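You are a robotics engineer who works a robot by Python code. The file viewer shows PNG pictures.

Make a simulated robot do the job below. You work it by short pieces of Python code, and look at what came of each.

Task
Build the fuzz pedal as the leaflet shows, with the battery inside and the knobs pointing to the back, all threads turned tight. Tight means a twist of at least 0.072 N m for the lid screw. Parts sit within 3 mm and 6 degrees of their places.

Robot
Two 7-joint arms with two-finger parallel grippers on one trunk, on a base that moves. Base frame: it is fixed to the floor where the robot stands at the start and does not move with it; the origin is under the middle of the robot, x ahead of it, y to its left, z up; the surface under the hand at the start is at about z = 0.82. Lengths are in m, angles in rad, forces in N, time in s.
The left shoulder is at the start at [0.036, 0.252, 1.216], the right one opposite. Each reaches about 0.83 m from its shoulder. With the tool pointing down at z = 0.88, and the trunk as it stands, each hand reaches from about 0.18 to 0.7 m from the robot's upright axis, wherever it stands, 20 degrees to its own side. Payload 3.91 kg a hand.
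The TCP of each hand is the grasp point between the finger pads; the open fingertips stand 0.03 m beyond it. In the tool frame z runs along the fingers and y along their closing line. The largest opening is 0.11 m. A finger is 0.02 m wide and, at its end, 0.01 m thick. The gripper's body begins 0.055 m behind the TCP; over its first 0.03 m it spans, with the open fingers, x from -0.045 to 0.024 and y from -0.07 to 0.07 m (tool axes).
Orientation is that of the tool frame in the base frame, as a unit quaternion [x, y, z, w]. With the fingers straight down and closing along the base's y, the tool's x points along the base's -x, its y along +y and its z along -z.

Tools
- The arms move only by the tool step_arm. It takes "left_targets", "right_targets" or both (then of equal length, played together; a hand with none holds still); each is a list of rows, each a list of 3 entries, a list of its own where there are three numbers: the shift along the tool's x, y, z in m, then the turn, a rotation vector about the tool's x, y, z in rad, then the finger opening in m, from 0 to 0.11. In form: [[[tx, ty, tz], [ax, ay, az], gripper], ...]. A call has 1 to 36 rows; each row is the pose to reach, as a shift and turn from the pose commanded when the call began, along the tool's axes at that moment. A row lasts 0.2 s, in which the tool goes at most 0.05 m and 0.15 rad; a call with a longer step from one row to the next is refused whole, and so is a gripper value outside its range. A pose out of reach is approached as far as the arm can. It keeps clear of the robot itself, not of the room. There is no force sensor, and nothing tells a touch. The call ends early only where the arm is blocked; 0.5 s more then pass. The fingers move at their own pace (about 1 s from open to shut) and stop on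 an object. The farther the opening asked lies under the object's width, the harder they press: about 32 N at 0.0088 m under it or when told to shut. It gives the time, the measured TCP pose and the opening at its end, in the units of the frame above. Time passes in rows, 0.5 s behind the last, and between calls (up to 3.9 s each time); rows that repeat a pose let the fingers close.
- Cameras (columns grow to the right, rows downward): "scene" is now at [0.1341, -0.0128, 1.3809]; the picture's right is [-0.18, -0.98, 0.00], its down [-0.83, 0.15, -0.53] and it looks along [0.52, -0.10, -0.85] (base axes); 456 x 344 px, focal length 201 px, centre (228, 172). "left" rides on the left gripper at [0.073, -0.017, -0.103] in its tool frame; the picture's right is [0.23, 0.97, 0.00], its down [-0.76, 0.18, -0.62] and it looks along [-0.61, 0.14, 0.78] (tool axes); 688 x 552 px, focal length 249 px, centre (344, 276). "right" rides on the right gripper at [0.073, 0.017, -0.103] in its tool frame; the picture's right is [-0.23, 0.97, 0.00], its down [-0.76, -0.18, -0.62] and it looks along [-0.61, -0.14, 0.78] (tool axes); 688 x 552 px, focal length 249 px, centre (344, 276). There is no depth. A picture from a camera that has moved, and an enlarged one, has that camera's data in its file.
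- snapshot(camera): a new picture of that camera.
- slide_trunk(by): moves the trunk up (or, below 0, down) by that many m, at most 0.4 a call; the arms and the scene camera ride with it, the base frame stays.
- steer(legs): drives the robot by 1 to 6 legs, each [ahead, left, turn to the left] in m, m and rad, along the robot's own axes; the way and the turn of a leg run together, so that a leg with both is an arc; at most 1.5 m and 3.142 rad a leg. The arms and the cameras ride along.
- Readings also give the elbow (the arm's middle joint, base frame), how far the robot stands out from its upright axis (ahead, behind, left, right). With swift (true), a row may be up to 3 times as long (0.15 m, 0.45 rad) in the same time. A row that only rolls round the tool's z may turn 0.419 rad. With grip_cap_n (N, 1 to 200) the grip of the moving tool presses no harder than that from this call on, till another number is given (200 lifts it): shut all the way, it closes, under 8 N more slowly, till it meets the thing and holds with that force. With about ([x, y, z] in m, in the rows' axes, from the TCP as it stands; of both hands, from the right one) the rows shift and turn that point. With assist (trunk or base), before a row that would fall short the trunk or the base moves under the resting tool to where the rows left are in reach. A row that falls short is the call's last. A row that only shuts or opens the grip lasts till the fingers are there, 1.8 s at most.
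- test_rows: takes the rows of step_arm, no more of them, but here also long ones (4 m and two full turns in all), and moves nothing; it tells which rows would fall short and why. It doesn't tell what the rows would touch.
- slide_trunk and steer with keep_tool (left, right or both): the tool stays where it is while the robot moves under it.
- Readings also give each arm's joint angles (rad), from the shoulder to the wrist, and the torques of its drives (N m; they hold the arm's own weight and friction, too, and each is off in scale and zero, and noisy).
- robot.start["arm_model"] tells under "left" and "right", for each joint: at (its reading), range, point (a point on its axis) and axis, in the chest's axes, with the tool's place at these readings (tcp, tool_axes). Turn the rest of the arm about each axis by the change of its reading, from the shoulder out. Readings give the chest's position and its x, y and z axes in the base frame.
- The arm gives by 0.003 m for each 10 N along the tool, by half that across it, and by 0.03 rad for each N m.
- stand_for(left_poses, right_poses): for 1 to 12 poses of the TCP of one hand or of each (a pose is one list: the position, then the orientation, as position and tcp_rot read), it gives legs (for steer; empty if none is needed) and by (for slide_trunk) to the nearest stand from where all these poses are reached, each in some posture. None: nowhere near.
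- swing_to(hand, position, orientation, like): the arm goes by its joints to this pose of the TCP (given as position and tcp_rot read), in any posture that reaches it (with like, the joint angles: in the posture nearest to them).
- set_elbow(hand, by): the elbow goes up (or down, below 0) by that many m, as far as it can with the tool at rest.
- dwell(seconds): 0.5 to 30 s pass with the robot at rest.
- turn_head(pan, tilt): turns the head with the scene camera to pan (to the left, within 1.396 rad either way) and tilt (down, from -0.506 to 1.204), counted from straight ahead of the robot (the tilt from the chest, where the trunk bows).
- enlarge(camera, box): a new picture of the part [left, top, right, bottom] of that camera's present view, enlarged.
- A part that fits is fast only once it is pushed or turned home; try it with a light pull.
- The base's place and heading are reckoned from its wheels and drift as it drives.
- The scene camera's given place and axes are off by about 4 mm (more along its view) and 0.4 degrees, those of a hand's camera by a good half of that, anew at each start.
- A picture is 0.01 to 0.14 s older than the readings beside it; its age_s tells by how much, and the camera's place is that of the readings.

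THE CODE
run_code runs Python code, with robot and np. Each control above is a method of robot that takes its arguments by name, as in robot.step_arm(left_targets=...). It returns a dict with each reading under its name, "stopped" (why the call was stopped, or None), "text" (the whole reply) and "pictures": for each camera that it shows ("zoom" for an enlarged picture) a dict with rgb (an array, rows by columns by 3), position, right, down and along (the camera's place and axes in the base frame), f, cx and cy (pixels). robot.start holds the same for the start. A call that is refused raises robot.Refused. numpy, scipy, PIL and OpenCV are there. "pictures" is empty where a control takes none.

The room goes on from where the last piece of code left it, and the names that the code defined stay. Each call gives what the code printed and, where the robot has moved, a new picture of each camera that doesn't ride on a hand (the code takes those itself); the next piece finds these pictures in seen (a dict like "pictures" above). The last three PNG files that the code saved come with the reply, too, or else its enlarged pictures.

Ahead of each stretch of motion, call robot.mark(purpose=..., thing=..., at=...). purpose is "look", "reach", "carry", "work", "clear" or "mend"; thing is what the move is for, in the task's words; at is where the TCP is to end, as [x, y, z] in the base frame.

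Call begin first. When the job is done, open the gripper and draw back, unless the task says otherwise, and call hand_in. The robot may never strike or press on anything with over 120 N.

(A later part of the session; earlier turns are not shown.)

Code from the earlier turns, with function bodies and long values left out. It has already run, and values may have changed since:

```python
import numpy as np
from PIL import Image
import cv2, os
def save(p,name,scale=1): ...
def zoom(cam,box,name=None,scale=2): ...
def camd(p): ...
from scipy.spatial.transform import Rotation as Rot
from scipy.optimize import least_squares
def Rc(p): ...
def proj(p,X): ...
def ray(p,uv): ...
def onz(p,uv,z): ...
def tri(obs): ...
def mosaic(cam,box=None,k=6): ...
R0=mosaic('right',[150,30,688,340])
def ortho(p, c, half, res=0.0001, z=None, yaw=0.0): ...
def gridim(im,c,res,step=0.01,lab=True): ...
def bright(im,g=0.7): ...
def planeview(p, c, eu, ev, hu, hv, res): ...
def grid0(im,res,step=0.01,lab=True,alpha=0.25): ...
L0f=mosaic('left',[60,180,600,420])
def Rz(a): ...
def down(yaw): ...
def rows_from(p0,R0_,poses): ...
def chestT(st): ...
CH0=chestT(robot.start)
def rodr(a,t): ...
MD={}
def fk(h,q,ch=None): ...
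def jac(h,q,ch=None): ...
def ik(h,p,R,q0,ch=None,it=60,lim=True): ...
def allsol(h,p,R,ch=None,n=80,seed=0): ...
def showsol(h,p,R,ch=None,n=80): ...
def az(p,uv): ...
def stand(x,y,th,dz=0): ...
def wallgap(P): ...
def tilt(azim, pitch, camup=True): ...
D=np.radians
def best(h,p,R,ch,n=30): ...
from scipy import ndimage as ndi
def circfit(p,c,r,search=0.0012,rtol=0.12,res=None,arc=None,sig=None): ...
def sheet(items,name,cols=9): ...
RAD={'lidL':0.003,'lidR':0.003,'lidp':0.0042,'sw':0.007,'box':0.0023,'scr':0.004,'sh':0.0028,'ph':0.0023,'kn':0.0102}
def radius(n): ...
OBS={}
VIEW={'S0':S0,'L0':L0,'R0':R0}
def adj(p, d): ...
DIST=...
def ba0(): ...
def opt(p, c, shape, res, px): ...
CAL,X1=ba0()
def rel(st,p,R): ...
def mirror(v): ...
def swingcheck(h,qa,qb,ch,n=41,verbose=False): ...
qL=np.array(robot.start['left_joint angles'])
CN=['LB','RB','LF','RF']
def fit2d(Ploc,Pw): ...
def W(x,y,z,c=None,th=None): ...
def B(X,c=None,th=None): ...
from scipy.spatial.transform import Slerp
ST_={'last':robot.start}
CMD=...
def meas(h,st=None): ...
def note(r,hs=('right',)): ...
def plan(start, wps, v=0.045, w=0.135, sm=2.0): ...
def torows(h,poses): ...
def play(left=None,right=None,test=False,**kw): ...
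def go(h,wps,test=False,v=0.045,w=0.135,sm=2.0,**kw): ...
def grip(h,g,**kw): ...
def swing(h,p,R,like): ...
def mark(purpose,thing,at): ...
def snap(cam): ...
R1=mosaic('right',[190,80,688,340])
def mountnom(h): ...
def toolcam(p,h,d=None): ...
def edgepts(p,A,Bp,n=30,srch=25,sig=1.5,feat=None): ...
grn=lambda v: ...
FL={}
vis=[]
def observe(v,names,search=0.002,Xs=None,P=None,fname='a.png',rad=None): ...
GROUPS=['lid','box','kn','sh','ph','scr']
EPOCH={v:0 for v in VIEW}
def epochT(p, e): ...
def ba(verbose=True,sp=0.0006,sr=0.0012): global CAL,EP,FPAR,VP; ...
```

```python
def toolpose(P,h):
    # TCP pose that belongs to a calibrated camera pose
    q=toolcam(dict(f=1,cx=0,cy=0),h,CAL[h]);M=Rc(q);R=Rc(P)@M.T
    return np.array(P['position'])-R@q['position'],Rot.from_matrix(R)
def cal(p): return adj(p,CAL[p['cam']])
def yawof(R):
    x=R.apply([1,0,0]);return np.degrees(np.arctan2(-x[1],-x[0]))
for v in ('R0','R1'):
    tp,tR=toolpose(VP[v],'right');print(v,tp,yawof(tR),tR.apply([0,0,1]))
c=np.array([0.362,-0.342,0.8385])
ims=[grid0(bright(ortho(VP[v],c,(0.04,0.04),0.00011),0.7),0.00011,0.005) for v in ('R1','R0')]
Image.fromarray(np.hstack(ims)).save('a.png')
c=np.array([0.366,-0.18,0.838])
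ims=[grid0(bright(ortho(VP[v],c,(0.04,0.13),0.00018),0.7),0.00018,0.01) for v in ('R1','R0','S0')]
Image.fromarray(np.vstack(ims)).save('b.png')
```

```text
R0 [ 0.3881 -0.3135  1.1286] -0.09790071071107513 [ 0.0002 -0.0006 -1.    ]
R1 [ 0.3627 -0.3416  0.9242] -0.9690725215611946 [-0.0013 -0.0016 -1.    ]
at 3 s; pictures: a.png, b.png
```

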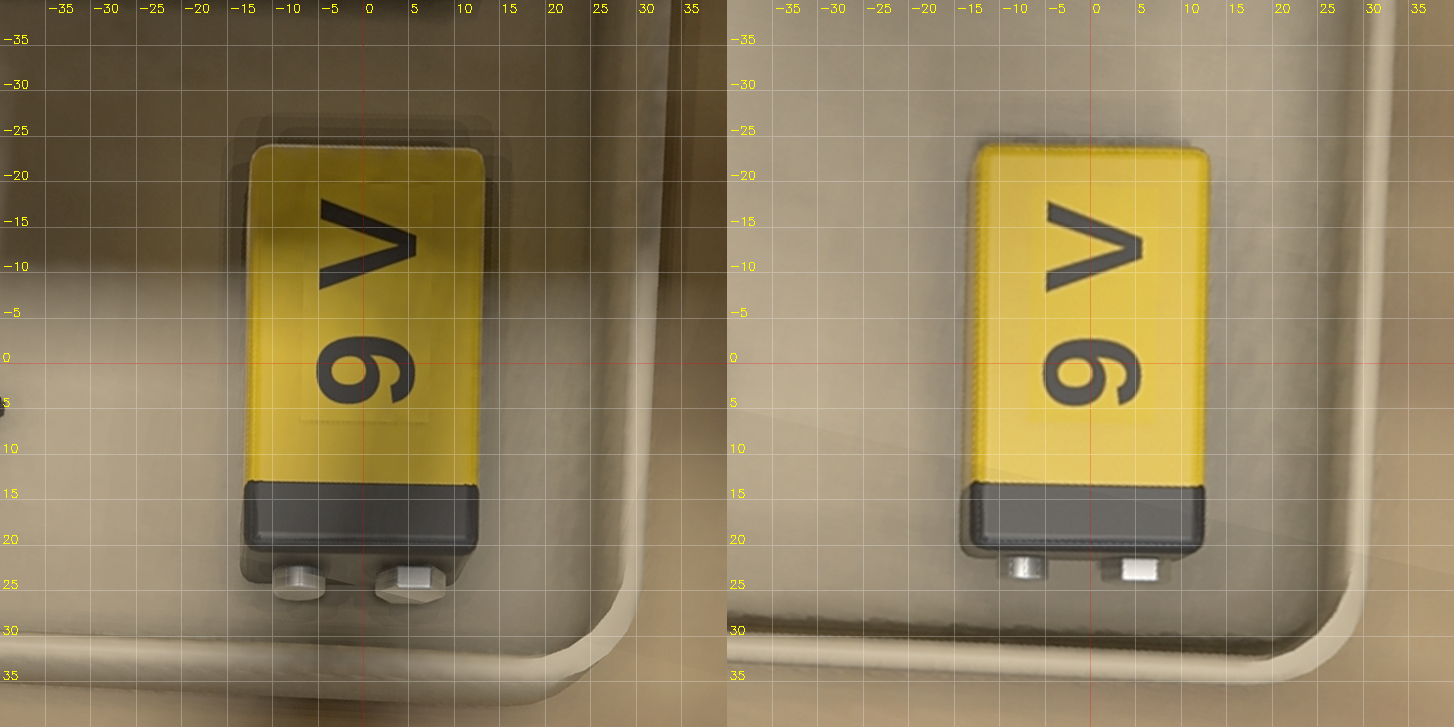

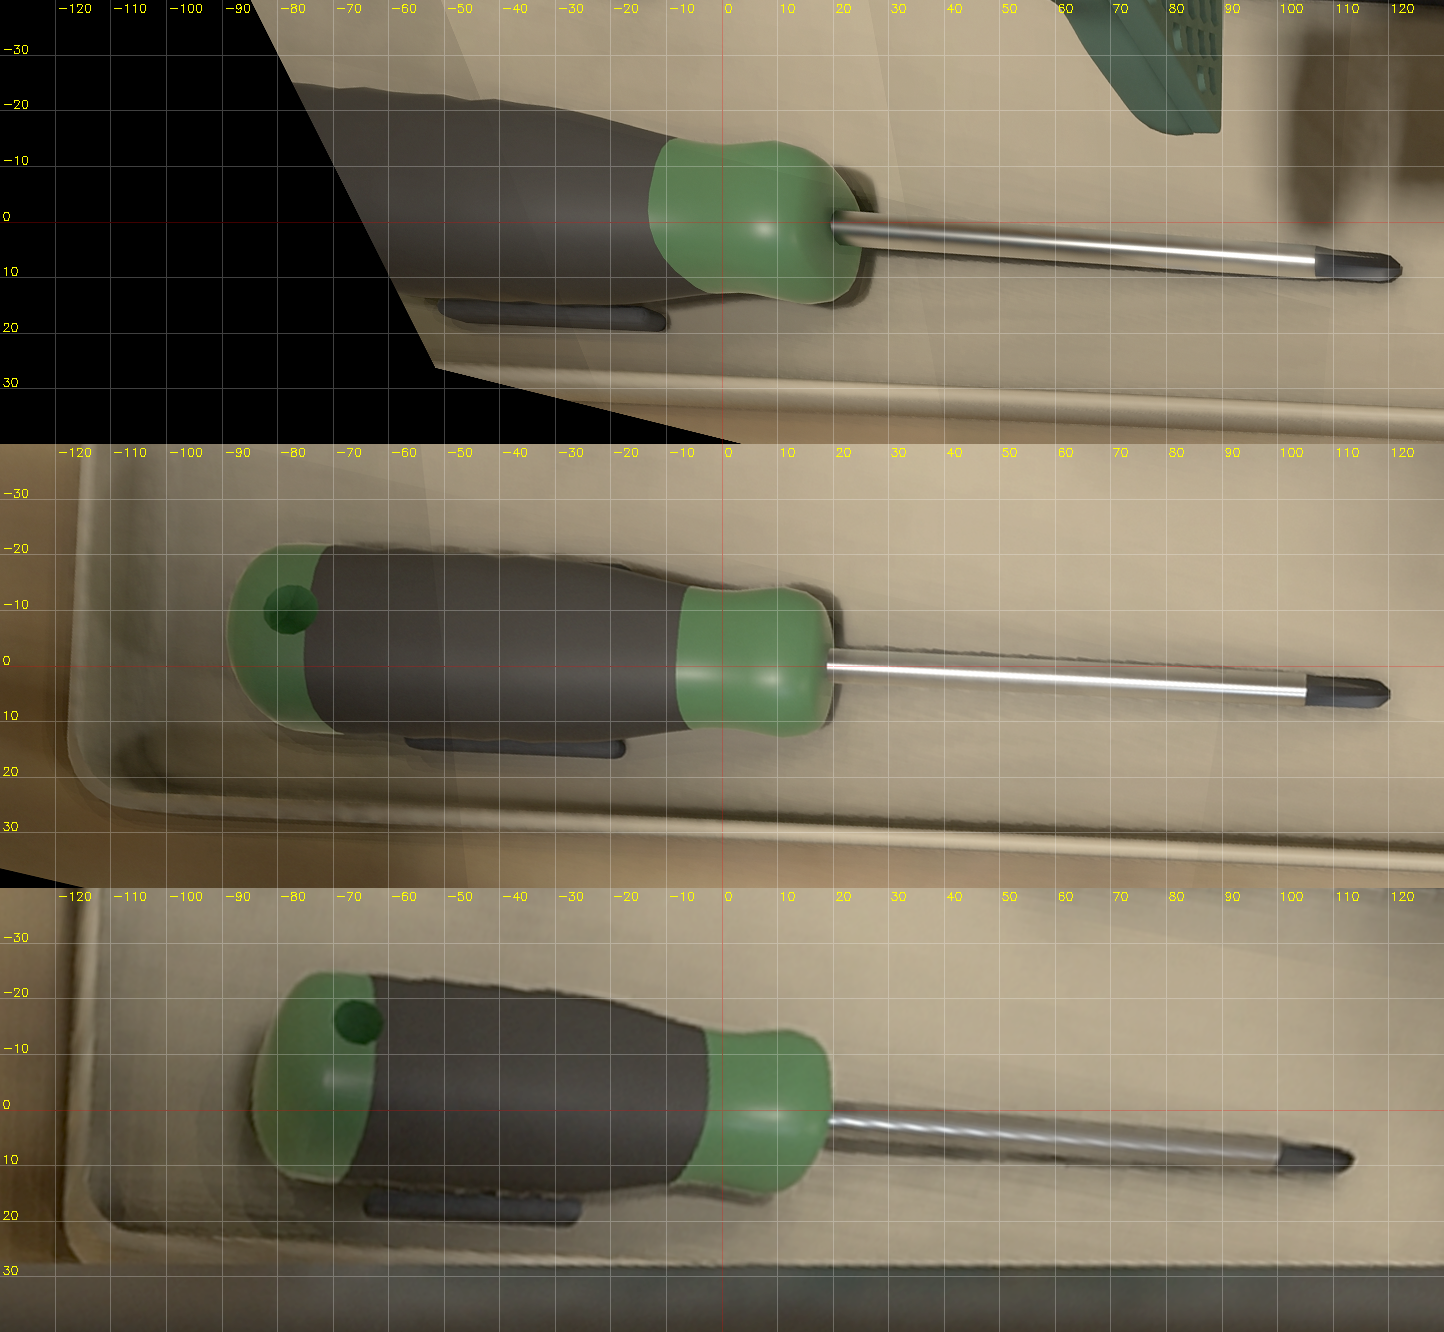

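```python
pg=np.array([0.3620,-0.3417,0.8615]);Rb=down(D(-1.1))
mark('reach','battery',pg)
go('right',[([0.3620,-0.3417,0.888],Rb,0.030,0.007),(pg,Rb,0.030,0.012)])
P=cal(mosaic('right',[300,170,420,300]));save(P,'a.png',1.2)
print(toolpose(P,'right')[0])
```

```text
TEXT ["right joints allow a turn about the tool's z of: [2.443, -3.84]"]
t=5.3 right [ 0.3618 -0.3415  0.8623] err mm [-0.2  0.2  0.8] mrad [0.  2.  5.2] g 0.0298
   q [ 0.775  1.124 -0.817  2.08   1.086 -1.525  0.813] elbow [0.1295, -0.5451, 1.0786] tq [10.29, 9.58, 6.54, 2.48, -0.09, 0.1, -0.06]
[ 0.3615 -0.3409  0.8607]
at 5 s; pictures: scene, a.png
```

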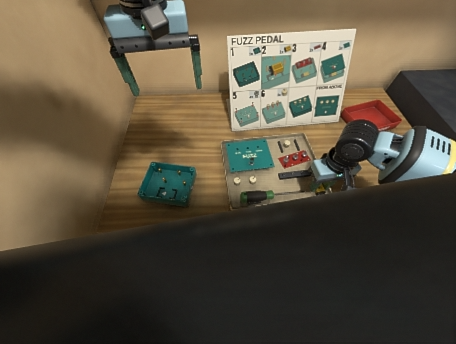

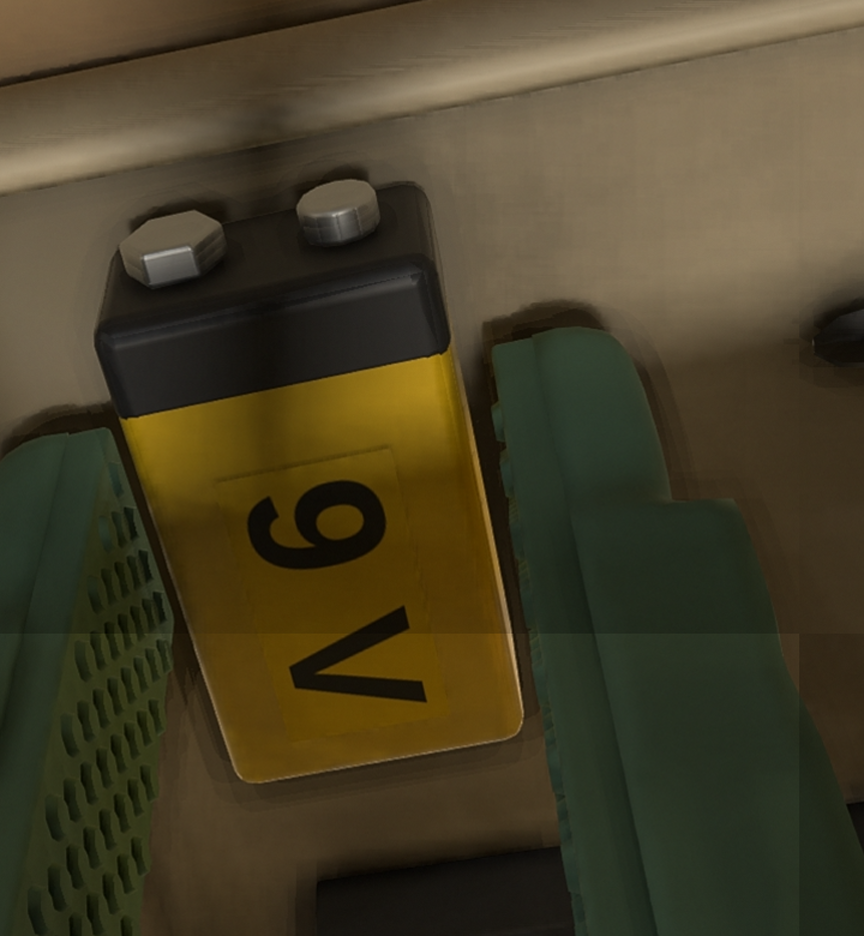

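```python
grip('right',0.0)
Pb=mosaic('right',[300,170,420,300])
mark('carry','battery',[0.362,-0.3417,0.96])
go('right',[([0.362,-0.3417,0.875],None,0.0,0.012),([0.362,-0.3417,0.96],None,0.0)])
Pb2=mosaic('right',[300,170,420,300])
def tview(P,h,c,half,res,**k):
    # plan view in the tool frame (up = -x of the tool, left = +y), at depth c[2]
    q=toolcam(P,h,CAL[h]);hx,hy=(half,half) if np.isscalar(half) else half
    return planeview(q,c,[0,-1,0],[1,0,0],hy,hx,res)
Image.fromarray(np.hstack([grid0(bright(tview(P,'right',[0,0,0.0222],0.032,0.0001),0.6),0.0001,0.005) for P in (Pb,Pb2)])).save('a.png')
```

```text
TEXT ["right joints allow a turn about the tool's z of: [2.443, -3.84]"]
t=5.9 right [ 0.3618 -0.3415  0.8623] err mm [-0.2  0.2  0.8] mrad [0.  2.  5.2] g 0.0248
   q [ 0.775  1.124 -0.817  2.08   1.086 -1.525  0.813] elbow [0.1295, -0.5451, 1.0786] tq [10.47, 9.42, 6.32, 3.22, 0.0, 0.1, -0.01]
TEXT ["right joints allow a turn about the tool's z of: [2.094, -3.84]"]
t=7.5 right [ 0.3616 -0.3411  0.9598] err mm [-0.4  0.6 -0.2] mrad [0.  0.  5.2] g 0.0248
   q [ 0.92   1.178 -0.702  2.203  1.292 -1.726  0.869] elbow [0.1408, -0.5528, 1.1117] tq [11.25, 8.66, 6.61, 1.48, 0.0, 0.05, -0.03]
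at 7 s; pictures: scene, a.png
```

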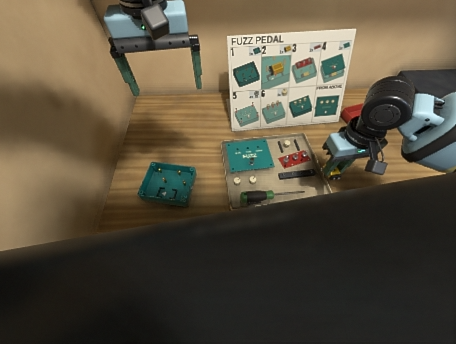

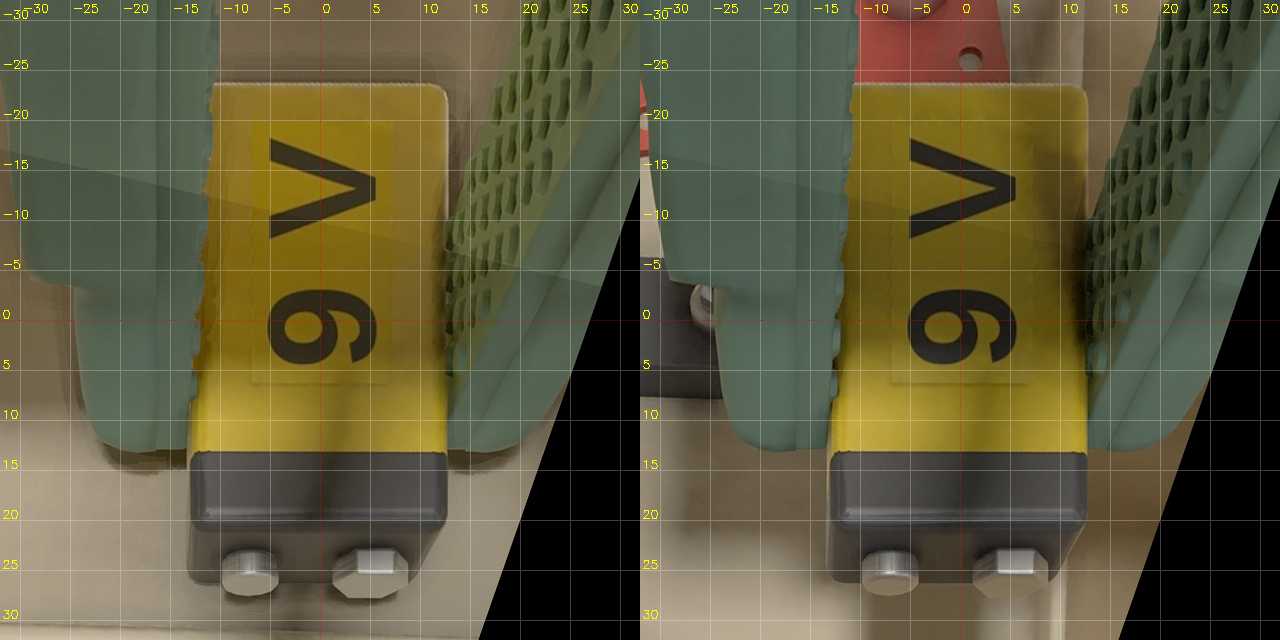

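```python
ST=(-0.008,-0.06,D(30));CHs=stand(-0.008,-0.06,0)
def campose(h,p,R):
    q=toolcam(dict(f=248.7,cx=344,cy=276),h,CAL[h]);M=R.as_matrix();o=dict(q);o['position']=np.array(p)+M@q['position']
    for k in('right','down','along'):o[k]=M@q[k]
    return o
for tcp,azm,pit in [([0.305,0.165,0.935],-12,42),([0.305,0.165,0.945],-12,50),([0.31,0.175,0.95],-15,52)]:
    R=tilt(D(azm),D(pit),False);v=rel(ST,tcp,R);cp=campose('left',tcp,R)
    print(tcp,azm,pit,np.round(v[:3],3),'cam',cp['position'].round(3),proj(cp,np.array([X1['box'+n] for n in CN])).round(0).tolist())
    s=[x for x in allsol('left',v[:3],Rot.from_quat(v[3:]),None,100) if x[0][5]<0 and x[1][2]<1.0 and 0.2<x[1][1]<0.33]
    s.sort(key=lambda x:x[1][1])
    for q,e,mg in s[::max(1,len(s)//4)]:
        print('  ',q.round(2),e.round(3),round(mg,2),round(wallgap(fk('left',q,stand(*ST))[2][3]),3),swingcheck('left',qL,q,CHs))
```

```text
[0.305, 0.165, 0.935] -12 42 [0.384 0.038 0.935] cam [0.179 0.175 0.95 ] [[351.0, 231.0], [260.0, 209.0], [381.0, 212.0], [255.0, 178.0]]
   [ 0.21 -0.1  -0.39  2.33  0.17 -1.5  -0.35] [0.037 0.206 0.885] 0.19 0.242 {'dev': np.float64(0.246), 'sink': np.float64(0.0), 'gap': np.float64(0.125), 'L': np.float64(0.664), 'ymin': np.float64(-0.233)}
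   [ 0.29  0.06 -0.48  2.33  0.22 -1.46 -0.16] [0.06  0.256 0.882] 0.19 0.187 {'dev': np.float64(0.207), 'sink': np.float64(0.0), 'gap': np.float64(0.125), 'L': np.float64(0.57), 'ymin': np.float64(-0.205)}
   [ 0.3   0.08 -0.49  2.33  0.22 -1.46 -0.13] [0.064 0.263 0.883] 0.19 0.18 {'dev': np.float64(0.201), 'sink': np.float64(0.0), 'gap': np.float64(0.125), 'L': np.float64(0.558), 'ymin': np.float64(-0.201)}
   [ 0.41  0.26 -0.63  2.33  0.27 -1.4   0.09] [0.099 0.32  0.895] 0.19 0.113 {'dev': np.float64(0.155), 'sink': np.float64(0.0), 'gap': np.float64(0.099), 'L': np.float64(0.464), 'ymin': np.float64(-0.165)}
   [ 0.44  0.29 -0.65  2.33  0.28 -1.39  0.13] [0.106 0.329 0.898] 0.19 0.101 {'dev': np.float64(0.146), 'sink': np.float64(0.0), 'gap': np.float64(0.089), 'L': np.float64(0.448), 'ymin': np.float64(-0.158)}
[0.305, 0.165, 0.945] -12 50 [0.384 0.038 0.945] cam [0.182 0.174 0.977] [[348.0, 247.0], [259.0, 225.0], [377.0, 222.0], [256.0, 188.0]]
   [ 0.34 -0.08 -0.45  2.31  0.14 -1.72 -0.23] [0.08  0.211 0.887] 0.2 0.212 {'dev': np.float64(0.214), 'sink': np.float64(0.0), 'gap': np.float64(0.125), 'L': np.float64(0.589), 'ymin': np.float64(-0.21)}
   [ 0.57  0.27 -0.7   2.31  0.34 -1.61  0.2 ] [0.147 0.322 0.908] 0.2 0.082 {'dev': np.float64(0.126), 'sink': np.float64(0.0), 'gap': np.float64(0.09), 'L': np.float64(0.407), 'ymin': np.float64(-0.139)}
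[0.31, 0.175, 0.95] -15 52 [0.393 0.045 0.95 ] cam [0.189 0.19  0.986] [[348.0, 248.0], [259.0, 228.0], [373.0, 220.0], [252.0, 189.0]]
   [ 0.46  0.03 -0.47  2.28  0.28 -1.76 -0.15] [0.116 0.247 0.891] 0.23 0.161 {'dev': np.float64(0.187), 'sink': np.float64(0.0), 'gap': np.float64(0.125), 'L': np.float64(0.51), 'ymin': np.float64(-0.183)}
   [ 0.51  0.12 -0.53  2.28  0.34 -1.72 -0.04] [0.131 0.274 0.896] 0.23 0.13 {'dev': np.float64(0.167), 'sink': np.float64(0.0), 'gap': np.float64(0.123), 'L': np.float64(0.466), 'ymin': np.float64(-0.166)}
at 7 s; pictures: none, as the robot has not moved
```

```python
mark('carry','battery',[0.354,-0.402,0.96])
r=robot.steer(legs=[[-0.008,-0.06,0.0]]);note(r,('left','right'));print(r['text'])
```

```text
t=9.1 left [ 0.4874 -0.0221  1.1637] err mm [ -7.3 -59.4  -1.2] mrad [0. 0. 0.] g 0.11
   q [ 2.574  0.124 -2.196  1.421  2.377 -1.288  0.944] elbow [0.2958, 0.2087, 1.4207] tq [11.61, 3.07, 7.93, -6.87, 0.1, -0.07, 0.24]
t=9.1 right [ 0.3542 -0.4006  0.959 ] err mm [ -7.8 -58.9  -1. ] mrad [0.  0.  5.2] g 0.0248
   q [ 0.92   1.178 -0.702  2.201  1.292 -1.724  0.869] elbow [0.1311, -0.6114, 1.1116] tq [10.44, 9.41, 6.9, 1.49, 0.02, 0.2, -0.07]
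time_s: 9.1
left_position: [0.4874, -0.0221, 1.1637]
left_tcp_rot: [0.0, 1.0, 0.0, 0.0]
left_grip_width: 0.11
left_joint angles: [2.574, 0.124, -2.196, 1.421, 2.377, -1.288, 0.944]
left_joint torques: [11.61, 3.07, 7.93, -6.87, 0.1, -0.07, 0.24]
left_elbow: [0.2958, 0.2087, 1.4207]
right_position: [0.3542, -0.4006, 0.959]
right_tcp_rot: [0.007, 1.0, 0.0, 0.0]
right_grip_width: 0.0248
right_joint angles: [0.92, 1.178, -0.702, 2.201, 1.292, -1.724, 0.869]
right_joint torques: [10.44, 9.41, 6.9, 1.49, 0.02, 0.2, -0.07]
right_elbow: [0.1311, -0.6114, 1.1116]
trunk travel left (down, up): [-0.471, 0.043]
robot x, y, heading: [-0.0069, -0.0596, 0.004]
stands out: [0.546, 0.28, 0.343, 0.63]
chest position: [0.0093, -0.0586, 1.2226]
chest axes: [[0.9562, 0.0007, -0.2927], [-0.0005, 1.0, 0.0006], [0.2927, -0.0004, 0.9562]]
head pan, tilt: [-0.185, 1.009]
at 9 s; pictures: scene
```

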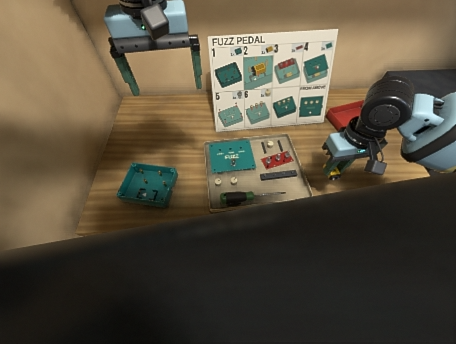

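```python
Lpark=(np.array([0.31,0.175,0.95]),tilt(D(-15),D(52),False))
v=rel(ST,*Lpark);pl_=np.array(v[:3])+[-0.008,-0.06,0];Rl_=Rot.from_quat(v[3:]);ch=chestT(ST_['last'])
q,e=ik('left',pl_,Rl_,[0.49,0.08,-0.5,2.28,0.31,-1.74,-0.09],ch);print(q,e,swingcheck('left',qL,q,ch,verbose=True))
mark('clear','left hand out of the way of the enclosure',pl_)
r=swing('left',pl_,Rl_,q);print(r['stands out'])
```

```text
[ 2.57  0.12 -2.2   1.42  2.38 -1.29  0.94] tcp [ 0.487 -0.021  1.164] wr [ 0.487 -0.021  1.354] elb [0.293 0.21  1.42 ] gap 0.123 z [ 0.  0. -1.]
[ 2.37  0.12 -2.03  1.51  2.17 -1.33  0.84] tcp [ 0.45  -0.05   1.096] wr [ 0.464 -0.059  1.285] elb [0.328 0.206 1.364] gap 0.123 z [-0.08  0.05 -1.  ]
[ 2.16  0.11 -1.86  1.59  1.96 -1.38  0.74] tcp [ 0.41  -0.081  1.047] wr [ 0.43  -0.088  1.236] elb [0.351 0.203 1.304] gap 0.124 z [-0.11  0.04 -0.99]
[ 1.95  0.11 -1.69  1.68  1.76 -1.42  0.63] tcp [ 0.373 -0.111  1.017] wr [ 0.395 -0.105  1.205] elb [0.362 0.2   1.24 ] gap 0.125 z [-0.12 -0.03 -0.99]
[ 1.74  0.1  -1.52  1.76  1.55 -1.47  0.53] tcp [ 0.343 -0.139  1.003] wr [ 0.364 -0.11   1.19 ] elb [0.36  0.198 1.175] gap 0.127 z [-0.11 -0.15 -0.98]
[ 1.53  0.1  -1.35  1.85  1.34 -1.51  0.43] tcp [ 0.326 -0.161  1.002] wr [ 0.343 -0.103  1.182] elb [0.346 0.197 1.112] gap 0.13 z [-0.09 -0.31 -0.95]
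[ 1.32  0.09 -1.18  1.93  1.13 -1.55  0.33] tcp [ 0.324 -0.172  1.008] wr [ 0.331 -0.085  1.177] elb [0.319 0.197 1.053] gap 0.134 z [-0.03 -0.46 -0.89]
[ 1.11  0.09 -1.02  2.02  0.93 -1.6   0.22] tcp [ 0.337 -0.165  1.012] wr [ 0.326 -0.057  1.168] elb [0.282 0.198 0.999] gap 0.137 z [ 0.06 -0.57 -0.82]
[ 0.9   0.08 -0.85  2.11  0.72 -1.64  0.12] tcp [ 0.358 -0.138  1.007] wr [ 0.323 -0.021  1.152] elb [0.234 0.199 0.954] gap 0.142 z [ 0.19 -0.62 -0.77]
[ 0.69  0.08 -0.68  2.19  0.51 -1.69  0.02] tcp [ 0.379 -0.087  0.986] wr [0.316 0.022 1.128] elb [0.178 0.201 0.918] gap 0.147 z [ 0.33 -0.57 -0.75]
[ 0.48  0.07 -0.51  2.28  0.31 -1.73 -0.09] tcp [ 0.385 -0.015  0.95 ] wr [0.302 0.067 1.1  ] elb [0.116 0.203 0.895] gap 0.152 z [ 0.44 -0.44 -0.79]
[ 0.4841  0.073  -0.5092  2.2766  0.3058 -1.7329 -0.0864] 1.0066953149471025e-07 {'dev': np.float64(0.175), 'sink': np.float64(0.0), 'gap': np.float64(0.123), 'L': np.float64(0.485), 'ymin': np.float64(-0.172)}
STOPPED stopped (left hand): the arm was blocked; the commanded pose is now the measured one
TEXT ['stopped (left hand): the arm was blocked; the commanded pose is now the measured one']
t=11.9 left [ 0.3871 -0.0613  0.9604] err mm [  2.2 -45.8  10.4] mrad [229.1 396.7 -79.2] g 0.11
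   q [ 1.625  0.396 -1.525  1.946  1.299 -1.353  0.723] elbow [0.3393, 0.2949, 1.1382] tq [11.75, 1.44, 11.52, 2.4, 0.2, 0.24, 0.27]
[0.453, 0.28, 0.409, 0.63]
at 12 s; pictures: scene
```

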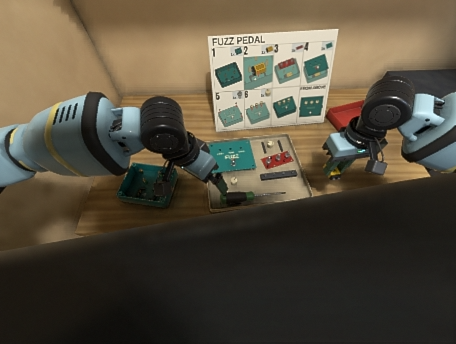

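```python
def sync(h):
    p,R=meas(h);CMD[h]=[p,R,CMD[h][2]]
sync('left')
st=ST_['last'];ch=chestT(st);q=np.array(st['left_joint angles'])
p,R,P,A=fk('left',q,ch);print(p,'wrist',P[5],'elbow',P[3],'tool z',R[:,2],wallgap(P[3]))
def simpath(h,poses,q=None,ch=None,every=1,show=True):
    st=ST_['last'];ch=ch or chestT(st);q=np.array(st[h+'_joint angles']) if q is None else np.array(q);out=[]
    for i,(p,R,g) in enumerate(poses):
        q,e=ik(h,p,R,q,ch);E=fk(h,q,ch)[2][3];out.append(q)
        if show and (i%every==0 or i==len(poses)-1):print(q.round(2),'elb',E.round(3),'gap',wallgap(E).round(3),'err',round(e,4))
    return out
ps=plan(CMD['left'],[(CMD['left'][0]+[0,-0.04,0],None,None,0.02)]);qq=simpath('left',ps)
# self-motion downward from there
def selfmotion(h,q,p,R,ch,sign,n=40):
    out=[]
    for i in range(n):
        pp,RR,P,J=jac(h,q,ch);N=np.linalg.svd(J)[2][-1]
        dz=fk(h,q+1e-3*N,ch)[2][3][2]-P[3][2];q2,e=ik(h,p,R,q+0.1*N*np.sign(dz)*sign,ch,lim=False)
        if np.any(q2<MD[h]['lo']) or np.any(q2>MD[h]['hi']):break
        q=q2;out.append((q,fk(h,q,ch)[2][3]))
    return out
for q,E in selfmotion('left',qq[-1],ps[-1][0],ps[-1][1],ch,-1)[::2]:print(q.round(2),E.round(3),wallgap(E).round(3))
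save(snap('left'),'a.png',1.3)
```

```text
[ 0.3861 -0.0593  0.9612] wrist [ 0.3765 -0.0118  1.1449] elbow [0.3379 0.2944 1.1406] tool z [ 0.0509 -0.2496 -0.967 ] 0.0345728466286264
[ 1.62  0.37 -1.53  1.93  1.29 -1.35  0.73] elb [0.34  0.287 1.14 ] gap 0.041 err 0.0
[ 1.63  0.33 -1.53  1.9   1.29 -1.35  0.74] elb [0.344 0.273 1.139] gap 0.055 err 0.0
[ 1.63  0.29 -1.53  1.86  1.29 -1.36  0.75] elb [0.347 0.259 1.139] gap 0.069 err 0.0
[ 1.63  0.27 -1.53  1.85  1.29 -1.36  0.75] elb [0.348 0.254 1.139] gap 0.074 err 0.0
[ 1.58  0.27 -1.47  1.85  1.25 -1.41  0.74] [0.344 0.252 1.124] 0.075
[ 1.47  0.25 -1.36  1.85  1.18 -1.51  0.7 ] [0.335 0.248 1.094] 0.081
[ 1.37  0.23 -1.26  1.85  1.11 -1.61  0.65] [0.323 0.24  1.066] 0.09
[ 1.27  0.19 -1.15  1.85  1.03 -1.71  0.6 ] [0.31  0.229 1.04 ] 0.103
[ 1.18  0.14 -1.05  1.85  0.94 -1.8   0.54] [0.295 0.215 1.016] 0.118
[ 1.1   0.09 -0.96  1.85  0.85 -1.88  0.47] [0.279 0.198 0.995] 0.137
[ 1.02  0.03 -0.87  1.85  0.75 -1.96  0.39] [0.262 0.18  0.978] 0.158
at 12 s; pictures: a.png
```

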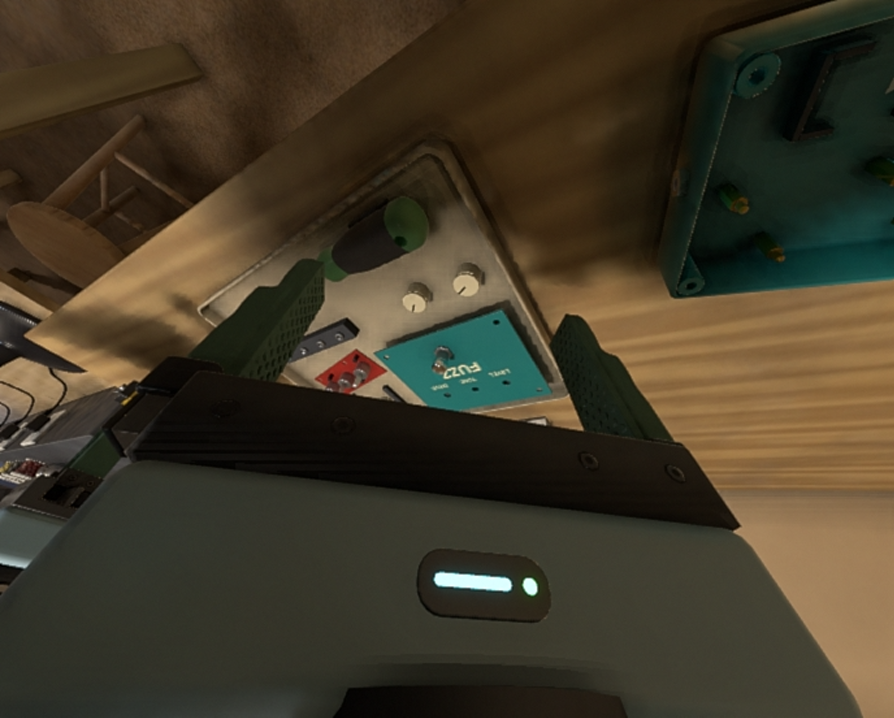

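```python
print('model check on the right arm:');simpath('right',[(np.array([0.362,-0.3417,z]),Rb,0) for z in np.linspace(0.92,0.8615,6)],q=[0.873,1.168,-0.756,2.168,1.215,-1.648,0.852],ch=CH0,every=9)
mark('mend','left elbow off the wall',ps[-1][0])
r=play(left=ps);print(r['stands out'])
```

```text
model check on the right arm:
[ 0.86  1.17 -0.76  2.17  1.2  -1.63  0.86] elb [ 0.135 -0.551  1.101] gap 0.899 err 0.0
[ 0.78  1.13 -0.82  2.09  1.08 -1.52  0.82] elb [ 0.131 -0.544  1.081] gap 0.892 err 0.0
TEXT ["left joints allow a turn about the tool's z of: [3.84, -2.618]"]
t=13.1 left [ 0.3869 -0.0999  0.9621] err mm [-0.2  1.4  1.7] mrad [-2.8  3.4 -0.5] g 0.11
   q [ 1.625  0.274 -1.524  1.855  1.288 -1.365  0.754] elbow [0.3482, 0.2539, 1.1366] tq [11.15, 0.03, 11.79, 2.71, -0.06, 0.23, 0.26]
[0.453, 0.28, 0.366, 0.63]
at 13 s; pictures: scene
```

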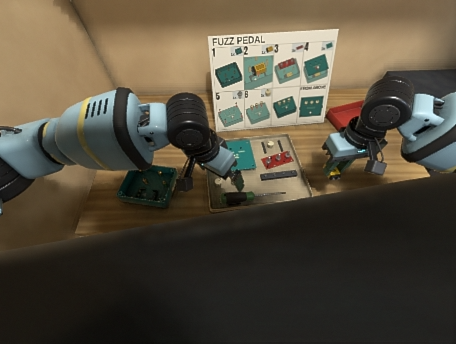

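```python
st=ST_['last'];ch=chestT(st);q=np.array(st['left_joint angles'])
sm_=selfmotion('left',q,CMD['left'][0],CMD['left'][1],ch,-1)
ps=plan(CMD['left'],[(pl_,Rl_,None)])
for q1,E in sm_[6::2]:
    qq=simpath('left',ps,q=q1,show=False);Es=np.array([fk('left',x,ch)[2][3] for x in qq])
    print('elbow z',E[2].round(3),'q6',q1[5].round(2),'-> end',qq[-1].round(2),Es[-1].round(3),'min gap',wallgap(Es).min().round(3),'after turn',wallgap(fk('left',qq[-1],stand(*ST))[2][3]).round(3),'max|q6|',np.abs(np.array(qq)[:,5]).max().round(2))
```

```text
elbow z 1.039 q6 -1.71 -> end [ 1.06  0.59 -1.14  2.28  0.61 -1.37  0.63] [0.238 0.357 1.013] min gap -0.015 after turn -0.051 max|q6| 1.69
elbow z 1.015 q6 -1.8 -> end [ 0.94  0.54 -1.02  2.28  0.58 -1.43  0.53] [0.221 0.343 0.987] min gap 0.001 after turn -0.03 max|q6| 1.78
elbow z 0.995 q6 -1.89 -> end [ 0.84  0.48 -0.91  2.28  0.55 -1.5   0.43] [0.202 0.325 0.963] min gap 0.02 after turn -0.004 max|q6| 1.87
elbow z 0.977 q6 -1.96 -> end [ 0.75  0.4  -0.8   2.28  0.51 -1.56  0.32] [0.183 0.304 0.941] min gap 0.044 after turn 0.024 max|q6| 1.95
at 13 s; pictures: none, as the robot has not moved
```

```python
p0,R0_,_=CMD['left'];wr=p0-R0_.apply([0,0,0.19])
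sl=Slerp([0,1],Rot.concatenate([R0_,Rl_]))
ps1=plan(CMD['left'],[(wr+sl(s).apply([0,0,0.19]),sl(s),None) for s in (0.25,0.5,0.75,1)])
qq=simpath('left',ps1,every=2);print(ps1[-1][0])
sm_=selfmotion('left',qq[-1],ps1[-1][0],ps1[-1][1],ch,-1)
ps2=plan(ps1[-1],[(pl_,Rl_,None)])
for q1,E in sm_[8::2]:
    q2=simpath('left',ps2,q=q1,show=False);Es=np.array([fk('left',x,ch)[2][3] for x in q2])
    print('elbow',E.round(3),q1.round(2),'-> end',q2[-1].round(2),Es[-1].round(3),'min gap',wallgap(Es).min().round(3),'after turn',wallgap(fk('left',q2[-1],stand(*ST))[2][3]).round(3))
```

```text
[ 1.62  0.27 -1.53  1.85  1.26 -1.35  0.76] elb [0.348 0.254 1.138] gap 0.074 err 0.0
[ 1.63  0.27 -1.53  1.85  1.07 -1.25  0.81] elb [0.348 0.254 1.138] gap 0.074 err 0.0
[ 1.62  0.27 -1.53  1.85  0.87 -1.17  0.87] elb [0.348 0.254 1.137] gap 0.074 err 0.0
[ 1.62  0.27 -1.52  1.85  0.84 -1.16  0.88] elb [0.348 0.253 1.137] gap 0.074 err 0.0
[ 0.4597 -0.1364  0.9943]
elbow [0.292 0.212 1.012] [ 1.16  0.13 -1.03  1.85  0.58 -1.5   0.49] -> end [ 0.92  0.53 -1.    2.28  0.57 -1.45  0.51] [0.217 0.34  0.982] min gap 0.004 after turn -0.025
elbow [0.275 0.194 0.99 ] [ 1.07  0.07 -0.93  1.85  0.51 -1.55  0.39] -> end [ 0.81  0.45 -0.87  2.28  0.53 -1.52  0.39] [0.196 0.319 0.956] min gap 0.027 after turn 0.004
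elbow [0.256 0.173 0.973] [ 0.99  0.   -0.84  1.85  0.43 -1.61  0.29] -> end [ 0.7   0.36 -0.76  2.28  0.48 -1.59  0.27] [0.174 0.293 0.932] min gap 0.056 after turn 0.038
elbow [0.237 0.15  0.959] [ 0.91 -0.07 -0.75  1.85  0.34 -1.65  0.18] -> end [ 0.61  0.26 -0.66  2.28  0.42 -1.65  0.14] [0.152 0.262 0.913] min gap 0.089 after turn 0.076
elbow [0.217 0.125 0.949] [ 0.84 -0.15 -0.67  1.85  0.26 -1.69  0.07] -> end [ 0.53  0.15 -0.57  2.28  0.36 -1.7   0.01] [0.131 0.228 0.9  ] min gap 0.125 after turn 0.116
elbow [0.198 0.098 0.944] [ 0.78 -0.24 -0.6   1.85  0.16 -1.71 -0.05] -> end [ 0.47  0.04 -0.49  2.28  0.28 -1.75 -0.13] [0.111 0.192 0.892] min gap 0.163 after turn 0.157
elbow [0.178 0.071 0.944] [ 0.72 -0.33 -0.52  1.85  0.07 -1.72 -0.16] -> end [ 0.41 -0.08 -0.42  2.28  0.2  -1.78 -0.26] [0.093 0.155 0.891] min gap 0.203 after turn 0.198
elbow [0.178 0.071 0.944] [ 0.72 -0.33 -0.52  1.85  0.07 -1.72 -0.16] -> end [ 0.41 -0.08 -0.42  2.28  0.2  -1.78 -0.26] [0.093 0.155 0.891] min gap 0.203 after turn 0.198
elbow [0.178 0.071 0.944] [ 0.72 -0.33 -0.52  1.85  0.07 -1.72 -0.16] -> end [ 0.41 -0.08 -0.42  2.28  0.2  -1.78 -0.26] [0.093 0.155 0.891] min gap 0.203 after turn 0.198
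elbow [0.178 0.071 0.944] [ 0.72 -0.33 -0.52  1.85  0.07 -1.72 -0.16] -> end [ 0.41 -0.08 -0.42  2.28  0.2  -1.78 -0.26] [0.093 0.155 0.891] min gap 0.203 after turn 0.198
elbow [0.178 0.071 0.944] [ 0.72 -0.33 -0.52  1.85  0.07 -1.72 -0.16] -> end [ 0.41 -0.08 -0.42  2.28  0.2  -1.78 -0.26] [0.093 0.155 0.891] min gap 0.203 after turn 0.198
elbow [0.178 0.071 0.944] [ 0.72 -0.33 -0.52  1.85  0.07 -1.72 -0.16] -> end [ 0.41 -0.08 -0.42  2.28  0.2  -1.78 -0.26] [0.093 0.155 0.891] min gap 0.203 after turn 0.198
elbow [0.178 0.071 0.944] [ 0.72 -0.33 -0.52  1.85  0.07 -1.72 -0.16] -> end [ 0.41 -0.08 -0.42  2.28  0.2  -1.78 -0.26] [0.093 0.155 0.891] min gap 0.203 after turn 0.198
elbow [0.178 0.071 0.944] [ 0.72 -0.33 -0.52  1.85  0.07 -1.72 -0.16] -> end [ 0.41 -0.08 -0.42  2.28  0.2  -1.78 -0.26] [0.093 0.155 0.891] min gap 0.203 after turn 0.198
elbow [0.178 0.071 0.944] [ 0.72 -0.33 -0.52  1.85  0.07 -1.72 -0.16] -> end [ 0.41 -0.08 -0.42  2.28  0.2  -1.78 -0.26] [0.093 0.155 0.891] min gap 0.203 after turn 0.198
elbow [0.178 0.071 0.944] [ 0.72 -0.33 -0.52  1.85  0.07 -1.72 -0.16] -> end [ 0.41 -0.08 -0.42  2.28  0.2  -1.78 -0.26] [0.093 0.155 0.891] min gap 0.203 after turn 0.198
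at 13 s; pictures: none, as the robot has not moved
```

```python
mark('mend','left elbow down, clear of the wall',ps1[-1][0])
r=play(left=ps1)
r=robot.set_elbow(hand='left',by=-0.19);note(r,('left',));print(r['stands out'])
```

```text
TEXT ["left joints allow a turn about the tool's z of: [4.189, -2.967]"]
t=15.0 left [ 0.4599 -0.1368  0.9958] err mm [ 0.2 -0.4  1.5] mrad [-5.4  2.1  2.1] g 0.11
   q [ 1.62   0.272 -1.518  1.852  0.846 -1.162  0.876] elbow [0.3505, 0.2526, 1.1351] tq [10.85, 0.18, 11.63, 2.46, -0.28, 0.48, 0.25]
t=17.0 left [ 0.4593 -0.1357  0.9942] err mm [-0.4  0.7 -0.1] mrad [ 0.7  1.7 -2.1] g 0.11
   q [ 0.841 -0.152 -0.668  1.852  0.258 -1.689  0.063] elbow [0.2163, 0.1257, 0.9485] tq [8.95, -4.43, 3.2, 8.73, -0.03, 0.75, 0.25]
[0.532, 0.28, 0.315, 0.629]
at 17 s; pictures: scene
```

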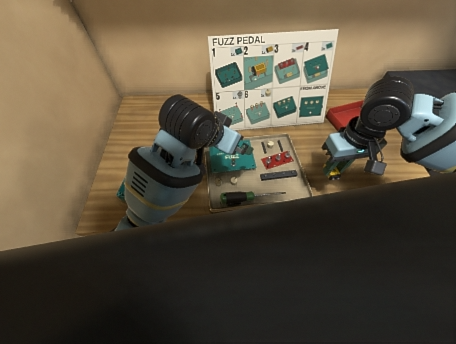

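```python
ps2=plan(CMD['left'],[(pl_,Rl_,None)]);simpath('left',ps2,every=2);play(left=ps2,test=True)
mark('clear','left hand out of the way of the enclosure',pl_)
r=play(left=ps2);print(r['stands out'])
```

```text
[ 0.82 -0.14 -0.67  1.88  0.26 -1.69  0.06] elb [0.213 0.13  0.945] gap 0.213 err 0.0
[ 0.69 -0.01 -0.64  2.09  0.29 -1.72  0.04] elb [0.179 0.174 0.918] gap 0.173 err 0.0
[ 0.55  0.13 -0.58  2.26  0.35 -1.71  0.01] elb [0.137 0.221 0.901] gap 0.132 err 0.0
[ 0.53  0.15 -0.57  2.28  0.35 -1.7   0.01] elb [0.131 0.228 0.9  ] gap 0.125 err 0.0
6 rows: every row is in reach
TEXT ["left joints allow a turn about the tool's z of: [5.061, -0.698]"]
t=18.5 left [ 0.3831 -0.0158  0.9508] err mm [-1.8 -0.3  0.8] mrad [ 2.2  0.3 -2.3] g 0.11
   q [ 0.534  0.157 -0.571  2.286  0.358 -1.705  0.016] elbow [0.1312, 0.2311, 0.9011] tq [5.8, -1.13, 3.82, 7.77, 0.12, 0.65, 0.22]
[0.455, 0.28, 0.361, 0.63]
at 19 s; pictures: scene
```

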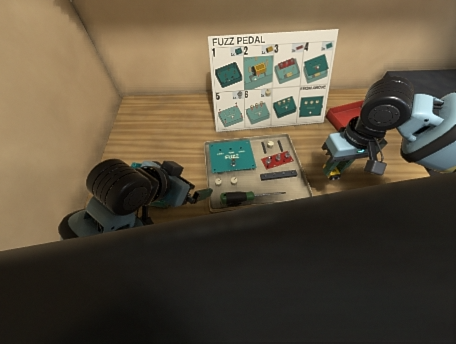

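```python
pre={h:list(CMD[h]) for h in CMD}
mark('carry','battery',[0.472,-0.174,0.96])
r=robot.steer(legs=[[0.0,0.0,0.524]]);ST_['last']=r;sync('left');sync('right');note(r,('left','right'));print(r['text'])
save(snap('left'),'a.png',1.3);save(snap('right'),'b.png',1.3)
```

```text
t=20.5 left [0.3096 0.1731 0.9507] err mm [0. 0. 0.] mrad [0. 0. 0.] g 0.11
   q [ 0.534  0.157 -0.571  2.285  0.358 -1.707  0.016] elbow [-0.0322, 0.2614, 0.8999] tq [5.78, -1.18, 3.43, 7.93, -0.01, 0.58, 0.25]
t=20.5 right [ 0.476  -0.1732  0.9589] err mm [0. 0. 0.] mrad [0. 0. 0.] g 0.0248
   q [ 0.923  1.176 -0.707  2.203  1.29  -1.723  0.871] elbow [0.3845, -0.4667, 1.1095] tq [10.66, 9.37, 6.97, 1.8, 0.08, 0.22, -0.02]
time_s: 20.5
left_position: [0.3096, 0.1731, 0.9507]
left_tcp_rot: [0.125, 0.937, -0.042, 0.323]
left_grip_width: 0.11
left_joint angles: [0.534, 0.157, -0.571, 2.285, 0.358, -1.707, 0.016]
left_joint torques: [5.78, -1.18, 3.43, 7.93, -0.01, 0.58, 0.25]
left_elbow: [-0.0322, 0.2614, 0.8999]
right_position: [0.476, -0.1732, 0.9589]
right_tcp_rot: [-0.251, 0.968, 0.0, 0.0]
right_grip_width: 0.0248
right_joint angles: [0.923, 1.176, -0.707, 2.203, 1.29, -1.723, 0.871]
right_joint torques: [10.66, 9.37, 6.97, 1.8, 0.08, 0.22, -0.02]
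right_elbow: [0.3845, -0.4667, 1.1095]
trunk travel left (down, up): [-0.471, 0.043]
robot x, y, heading: [-0.0074, -0.0635, 0.518]
stands out: [0.455, 0.28, 0.361, 0.63]
chest position: [0.0067, -0.0514, 1.2223]
chest axes: [[0.8286, 0.4774, -0.2926], [-0.4992, 0.8665, 0.0001], [0.2536, 0.146, 0.9562]]
head pan, tilt: [-0.185, 1.009]
at 20 s; pictures: scene, a.png, b.png
```

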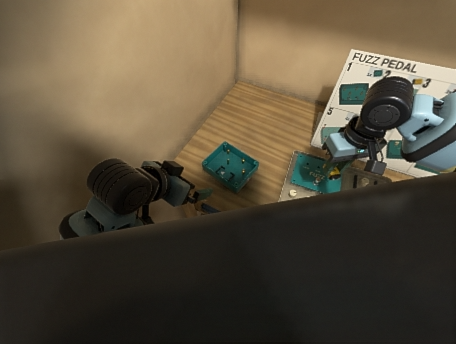

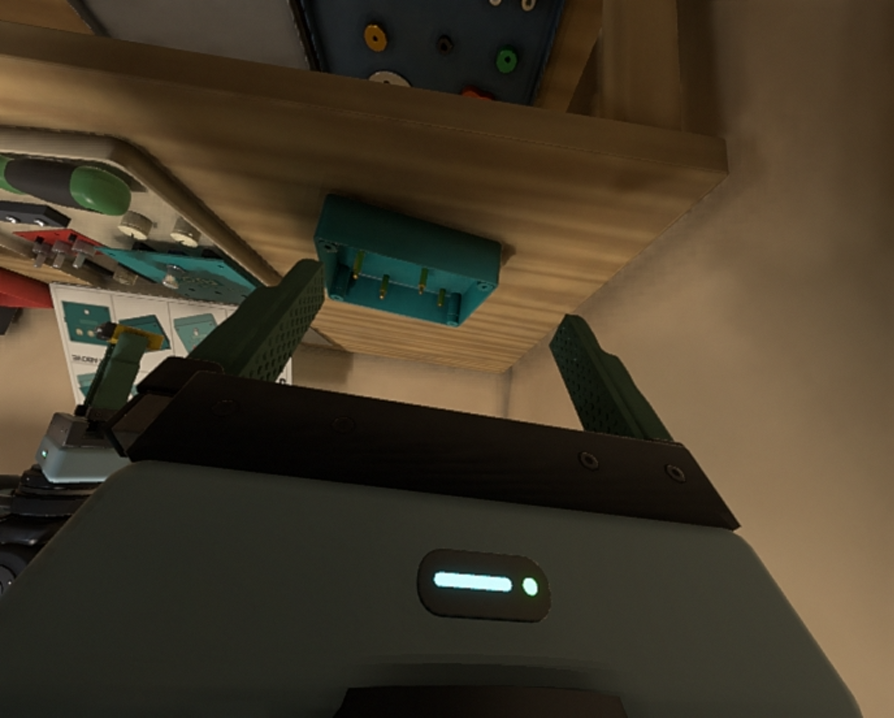

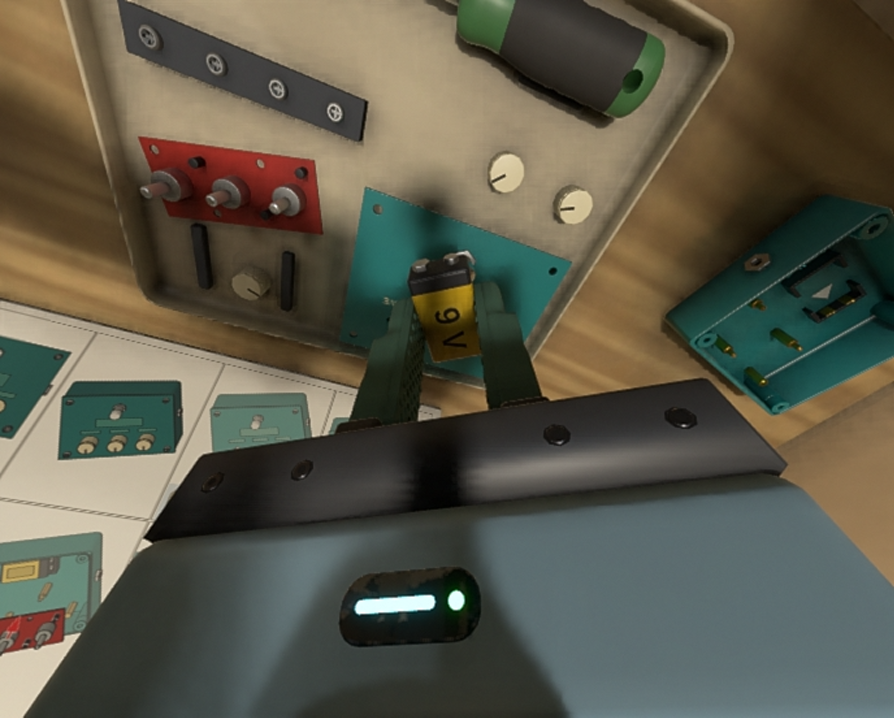

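```python
R2=mosaic('right',[70,0,688,330]);L1=mosaic('left',[60,130,420,270]);S1=mosaic('scene',[190,130,360,205])
for v in EPOCH: EPOCH[v]=1
VIEW.update(R2=R2,L1=L1,S1=S1);EPOCH.update(R2=0,L1=0,S1=0)
observe('R2',['lidLF','lidRF','lidRB','scr1','scr2','scr3','scr4','phLF','phRF','kn1','kn2','kn3','boxRB','boxRF','shL','shM','shR'],search=0.005)
observe('S1',['boxLB','boxRB','boxLF','boxRF','kn1','lidLB','lidLF'],search=0.005,fname='b.png')
observe('L1',['boxLB','boxRB','boxLF','boxRF','kn1','kn2'],search=0.006,fname='c.png')
```

```text
lidLF [-0.53  0.42]; lidRF [-1.24  0.49]; lidRB [-1.37 -0.1 ]; scr1 [-1.37  0.87]; scr2 [-1.51  0.99]; scr3 [-2.37  1.88]; scr4 [-2.5   2.19]; phLF [-1.66  0.8 ]; phRF [-2.06  0.96]; kn1 [-0.52  0.41]; kn2 [-0.77  0.56]; kn3 [-1.79  0.43]; boxRB [0.11 0.35]; boxRF [0.25 0.87]; shL [-1.73  0.62]; shM [-1.96  0.73]; shR [-2.17  0.84]; 
boxLB [ 1.02 -1.53]; boxRB [ 0.44 -1.34]; boxLF [ 1.28 -1.19]; boxRF [ 1.19 -0.94]; kn1 [-0.17 -1.05]; lidLB [-0.06 -1.8 ]; lidLF [-0.03 -1.28]; 
boxLB [ 6.88 -2.73]; boxRB [ 5.39 -4.28]; boxLF [ 5.06 -1.67]; boxRF [ 3.83 -3.25]; kn1 [ 3.31 -4.82]; kn2 [ 3.05 -5.34];
at 20 s; pictures: a.png, b.png, c.png
```

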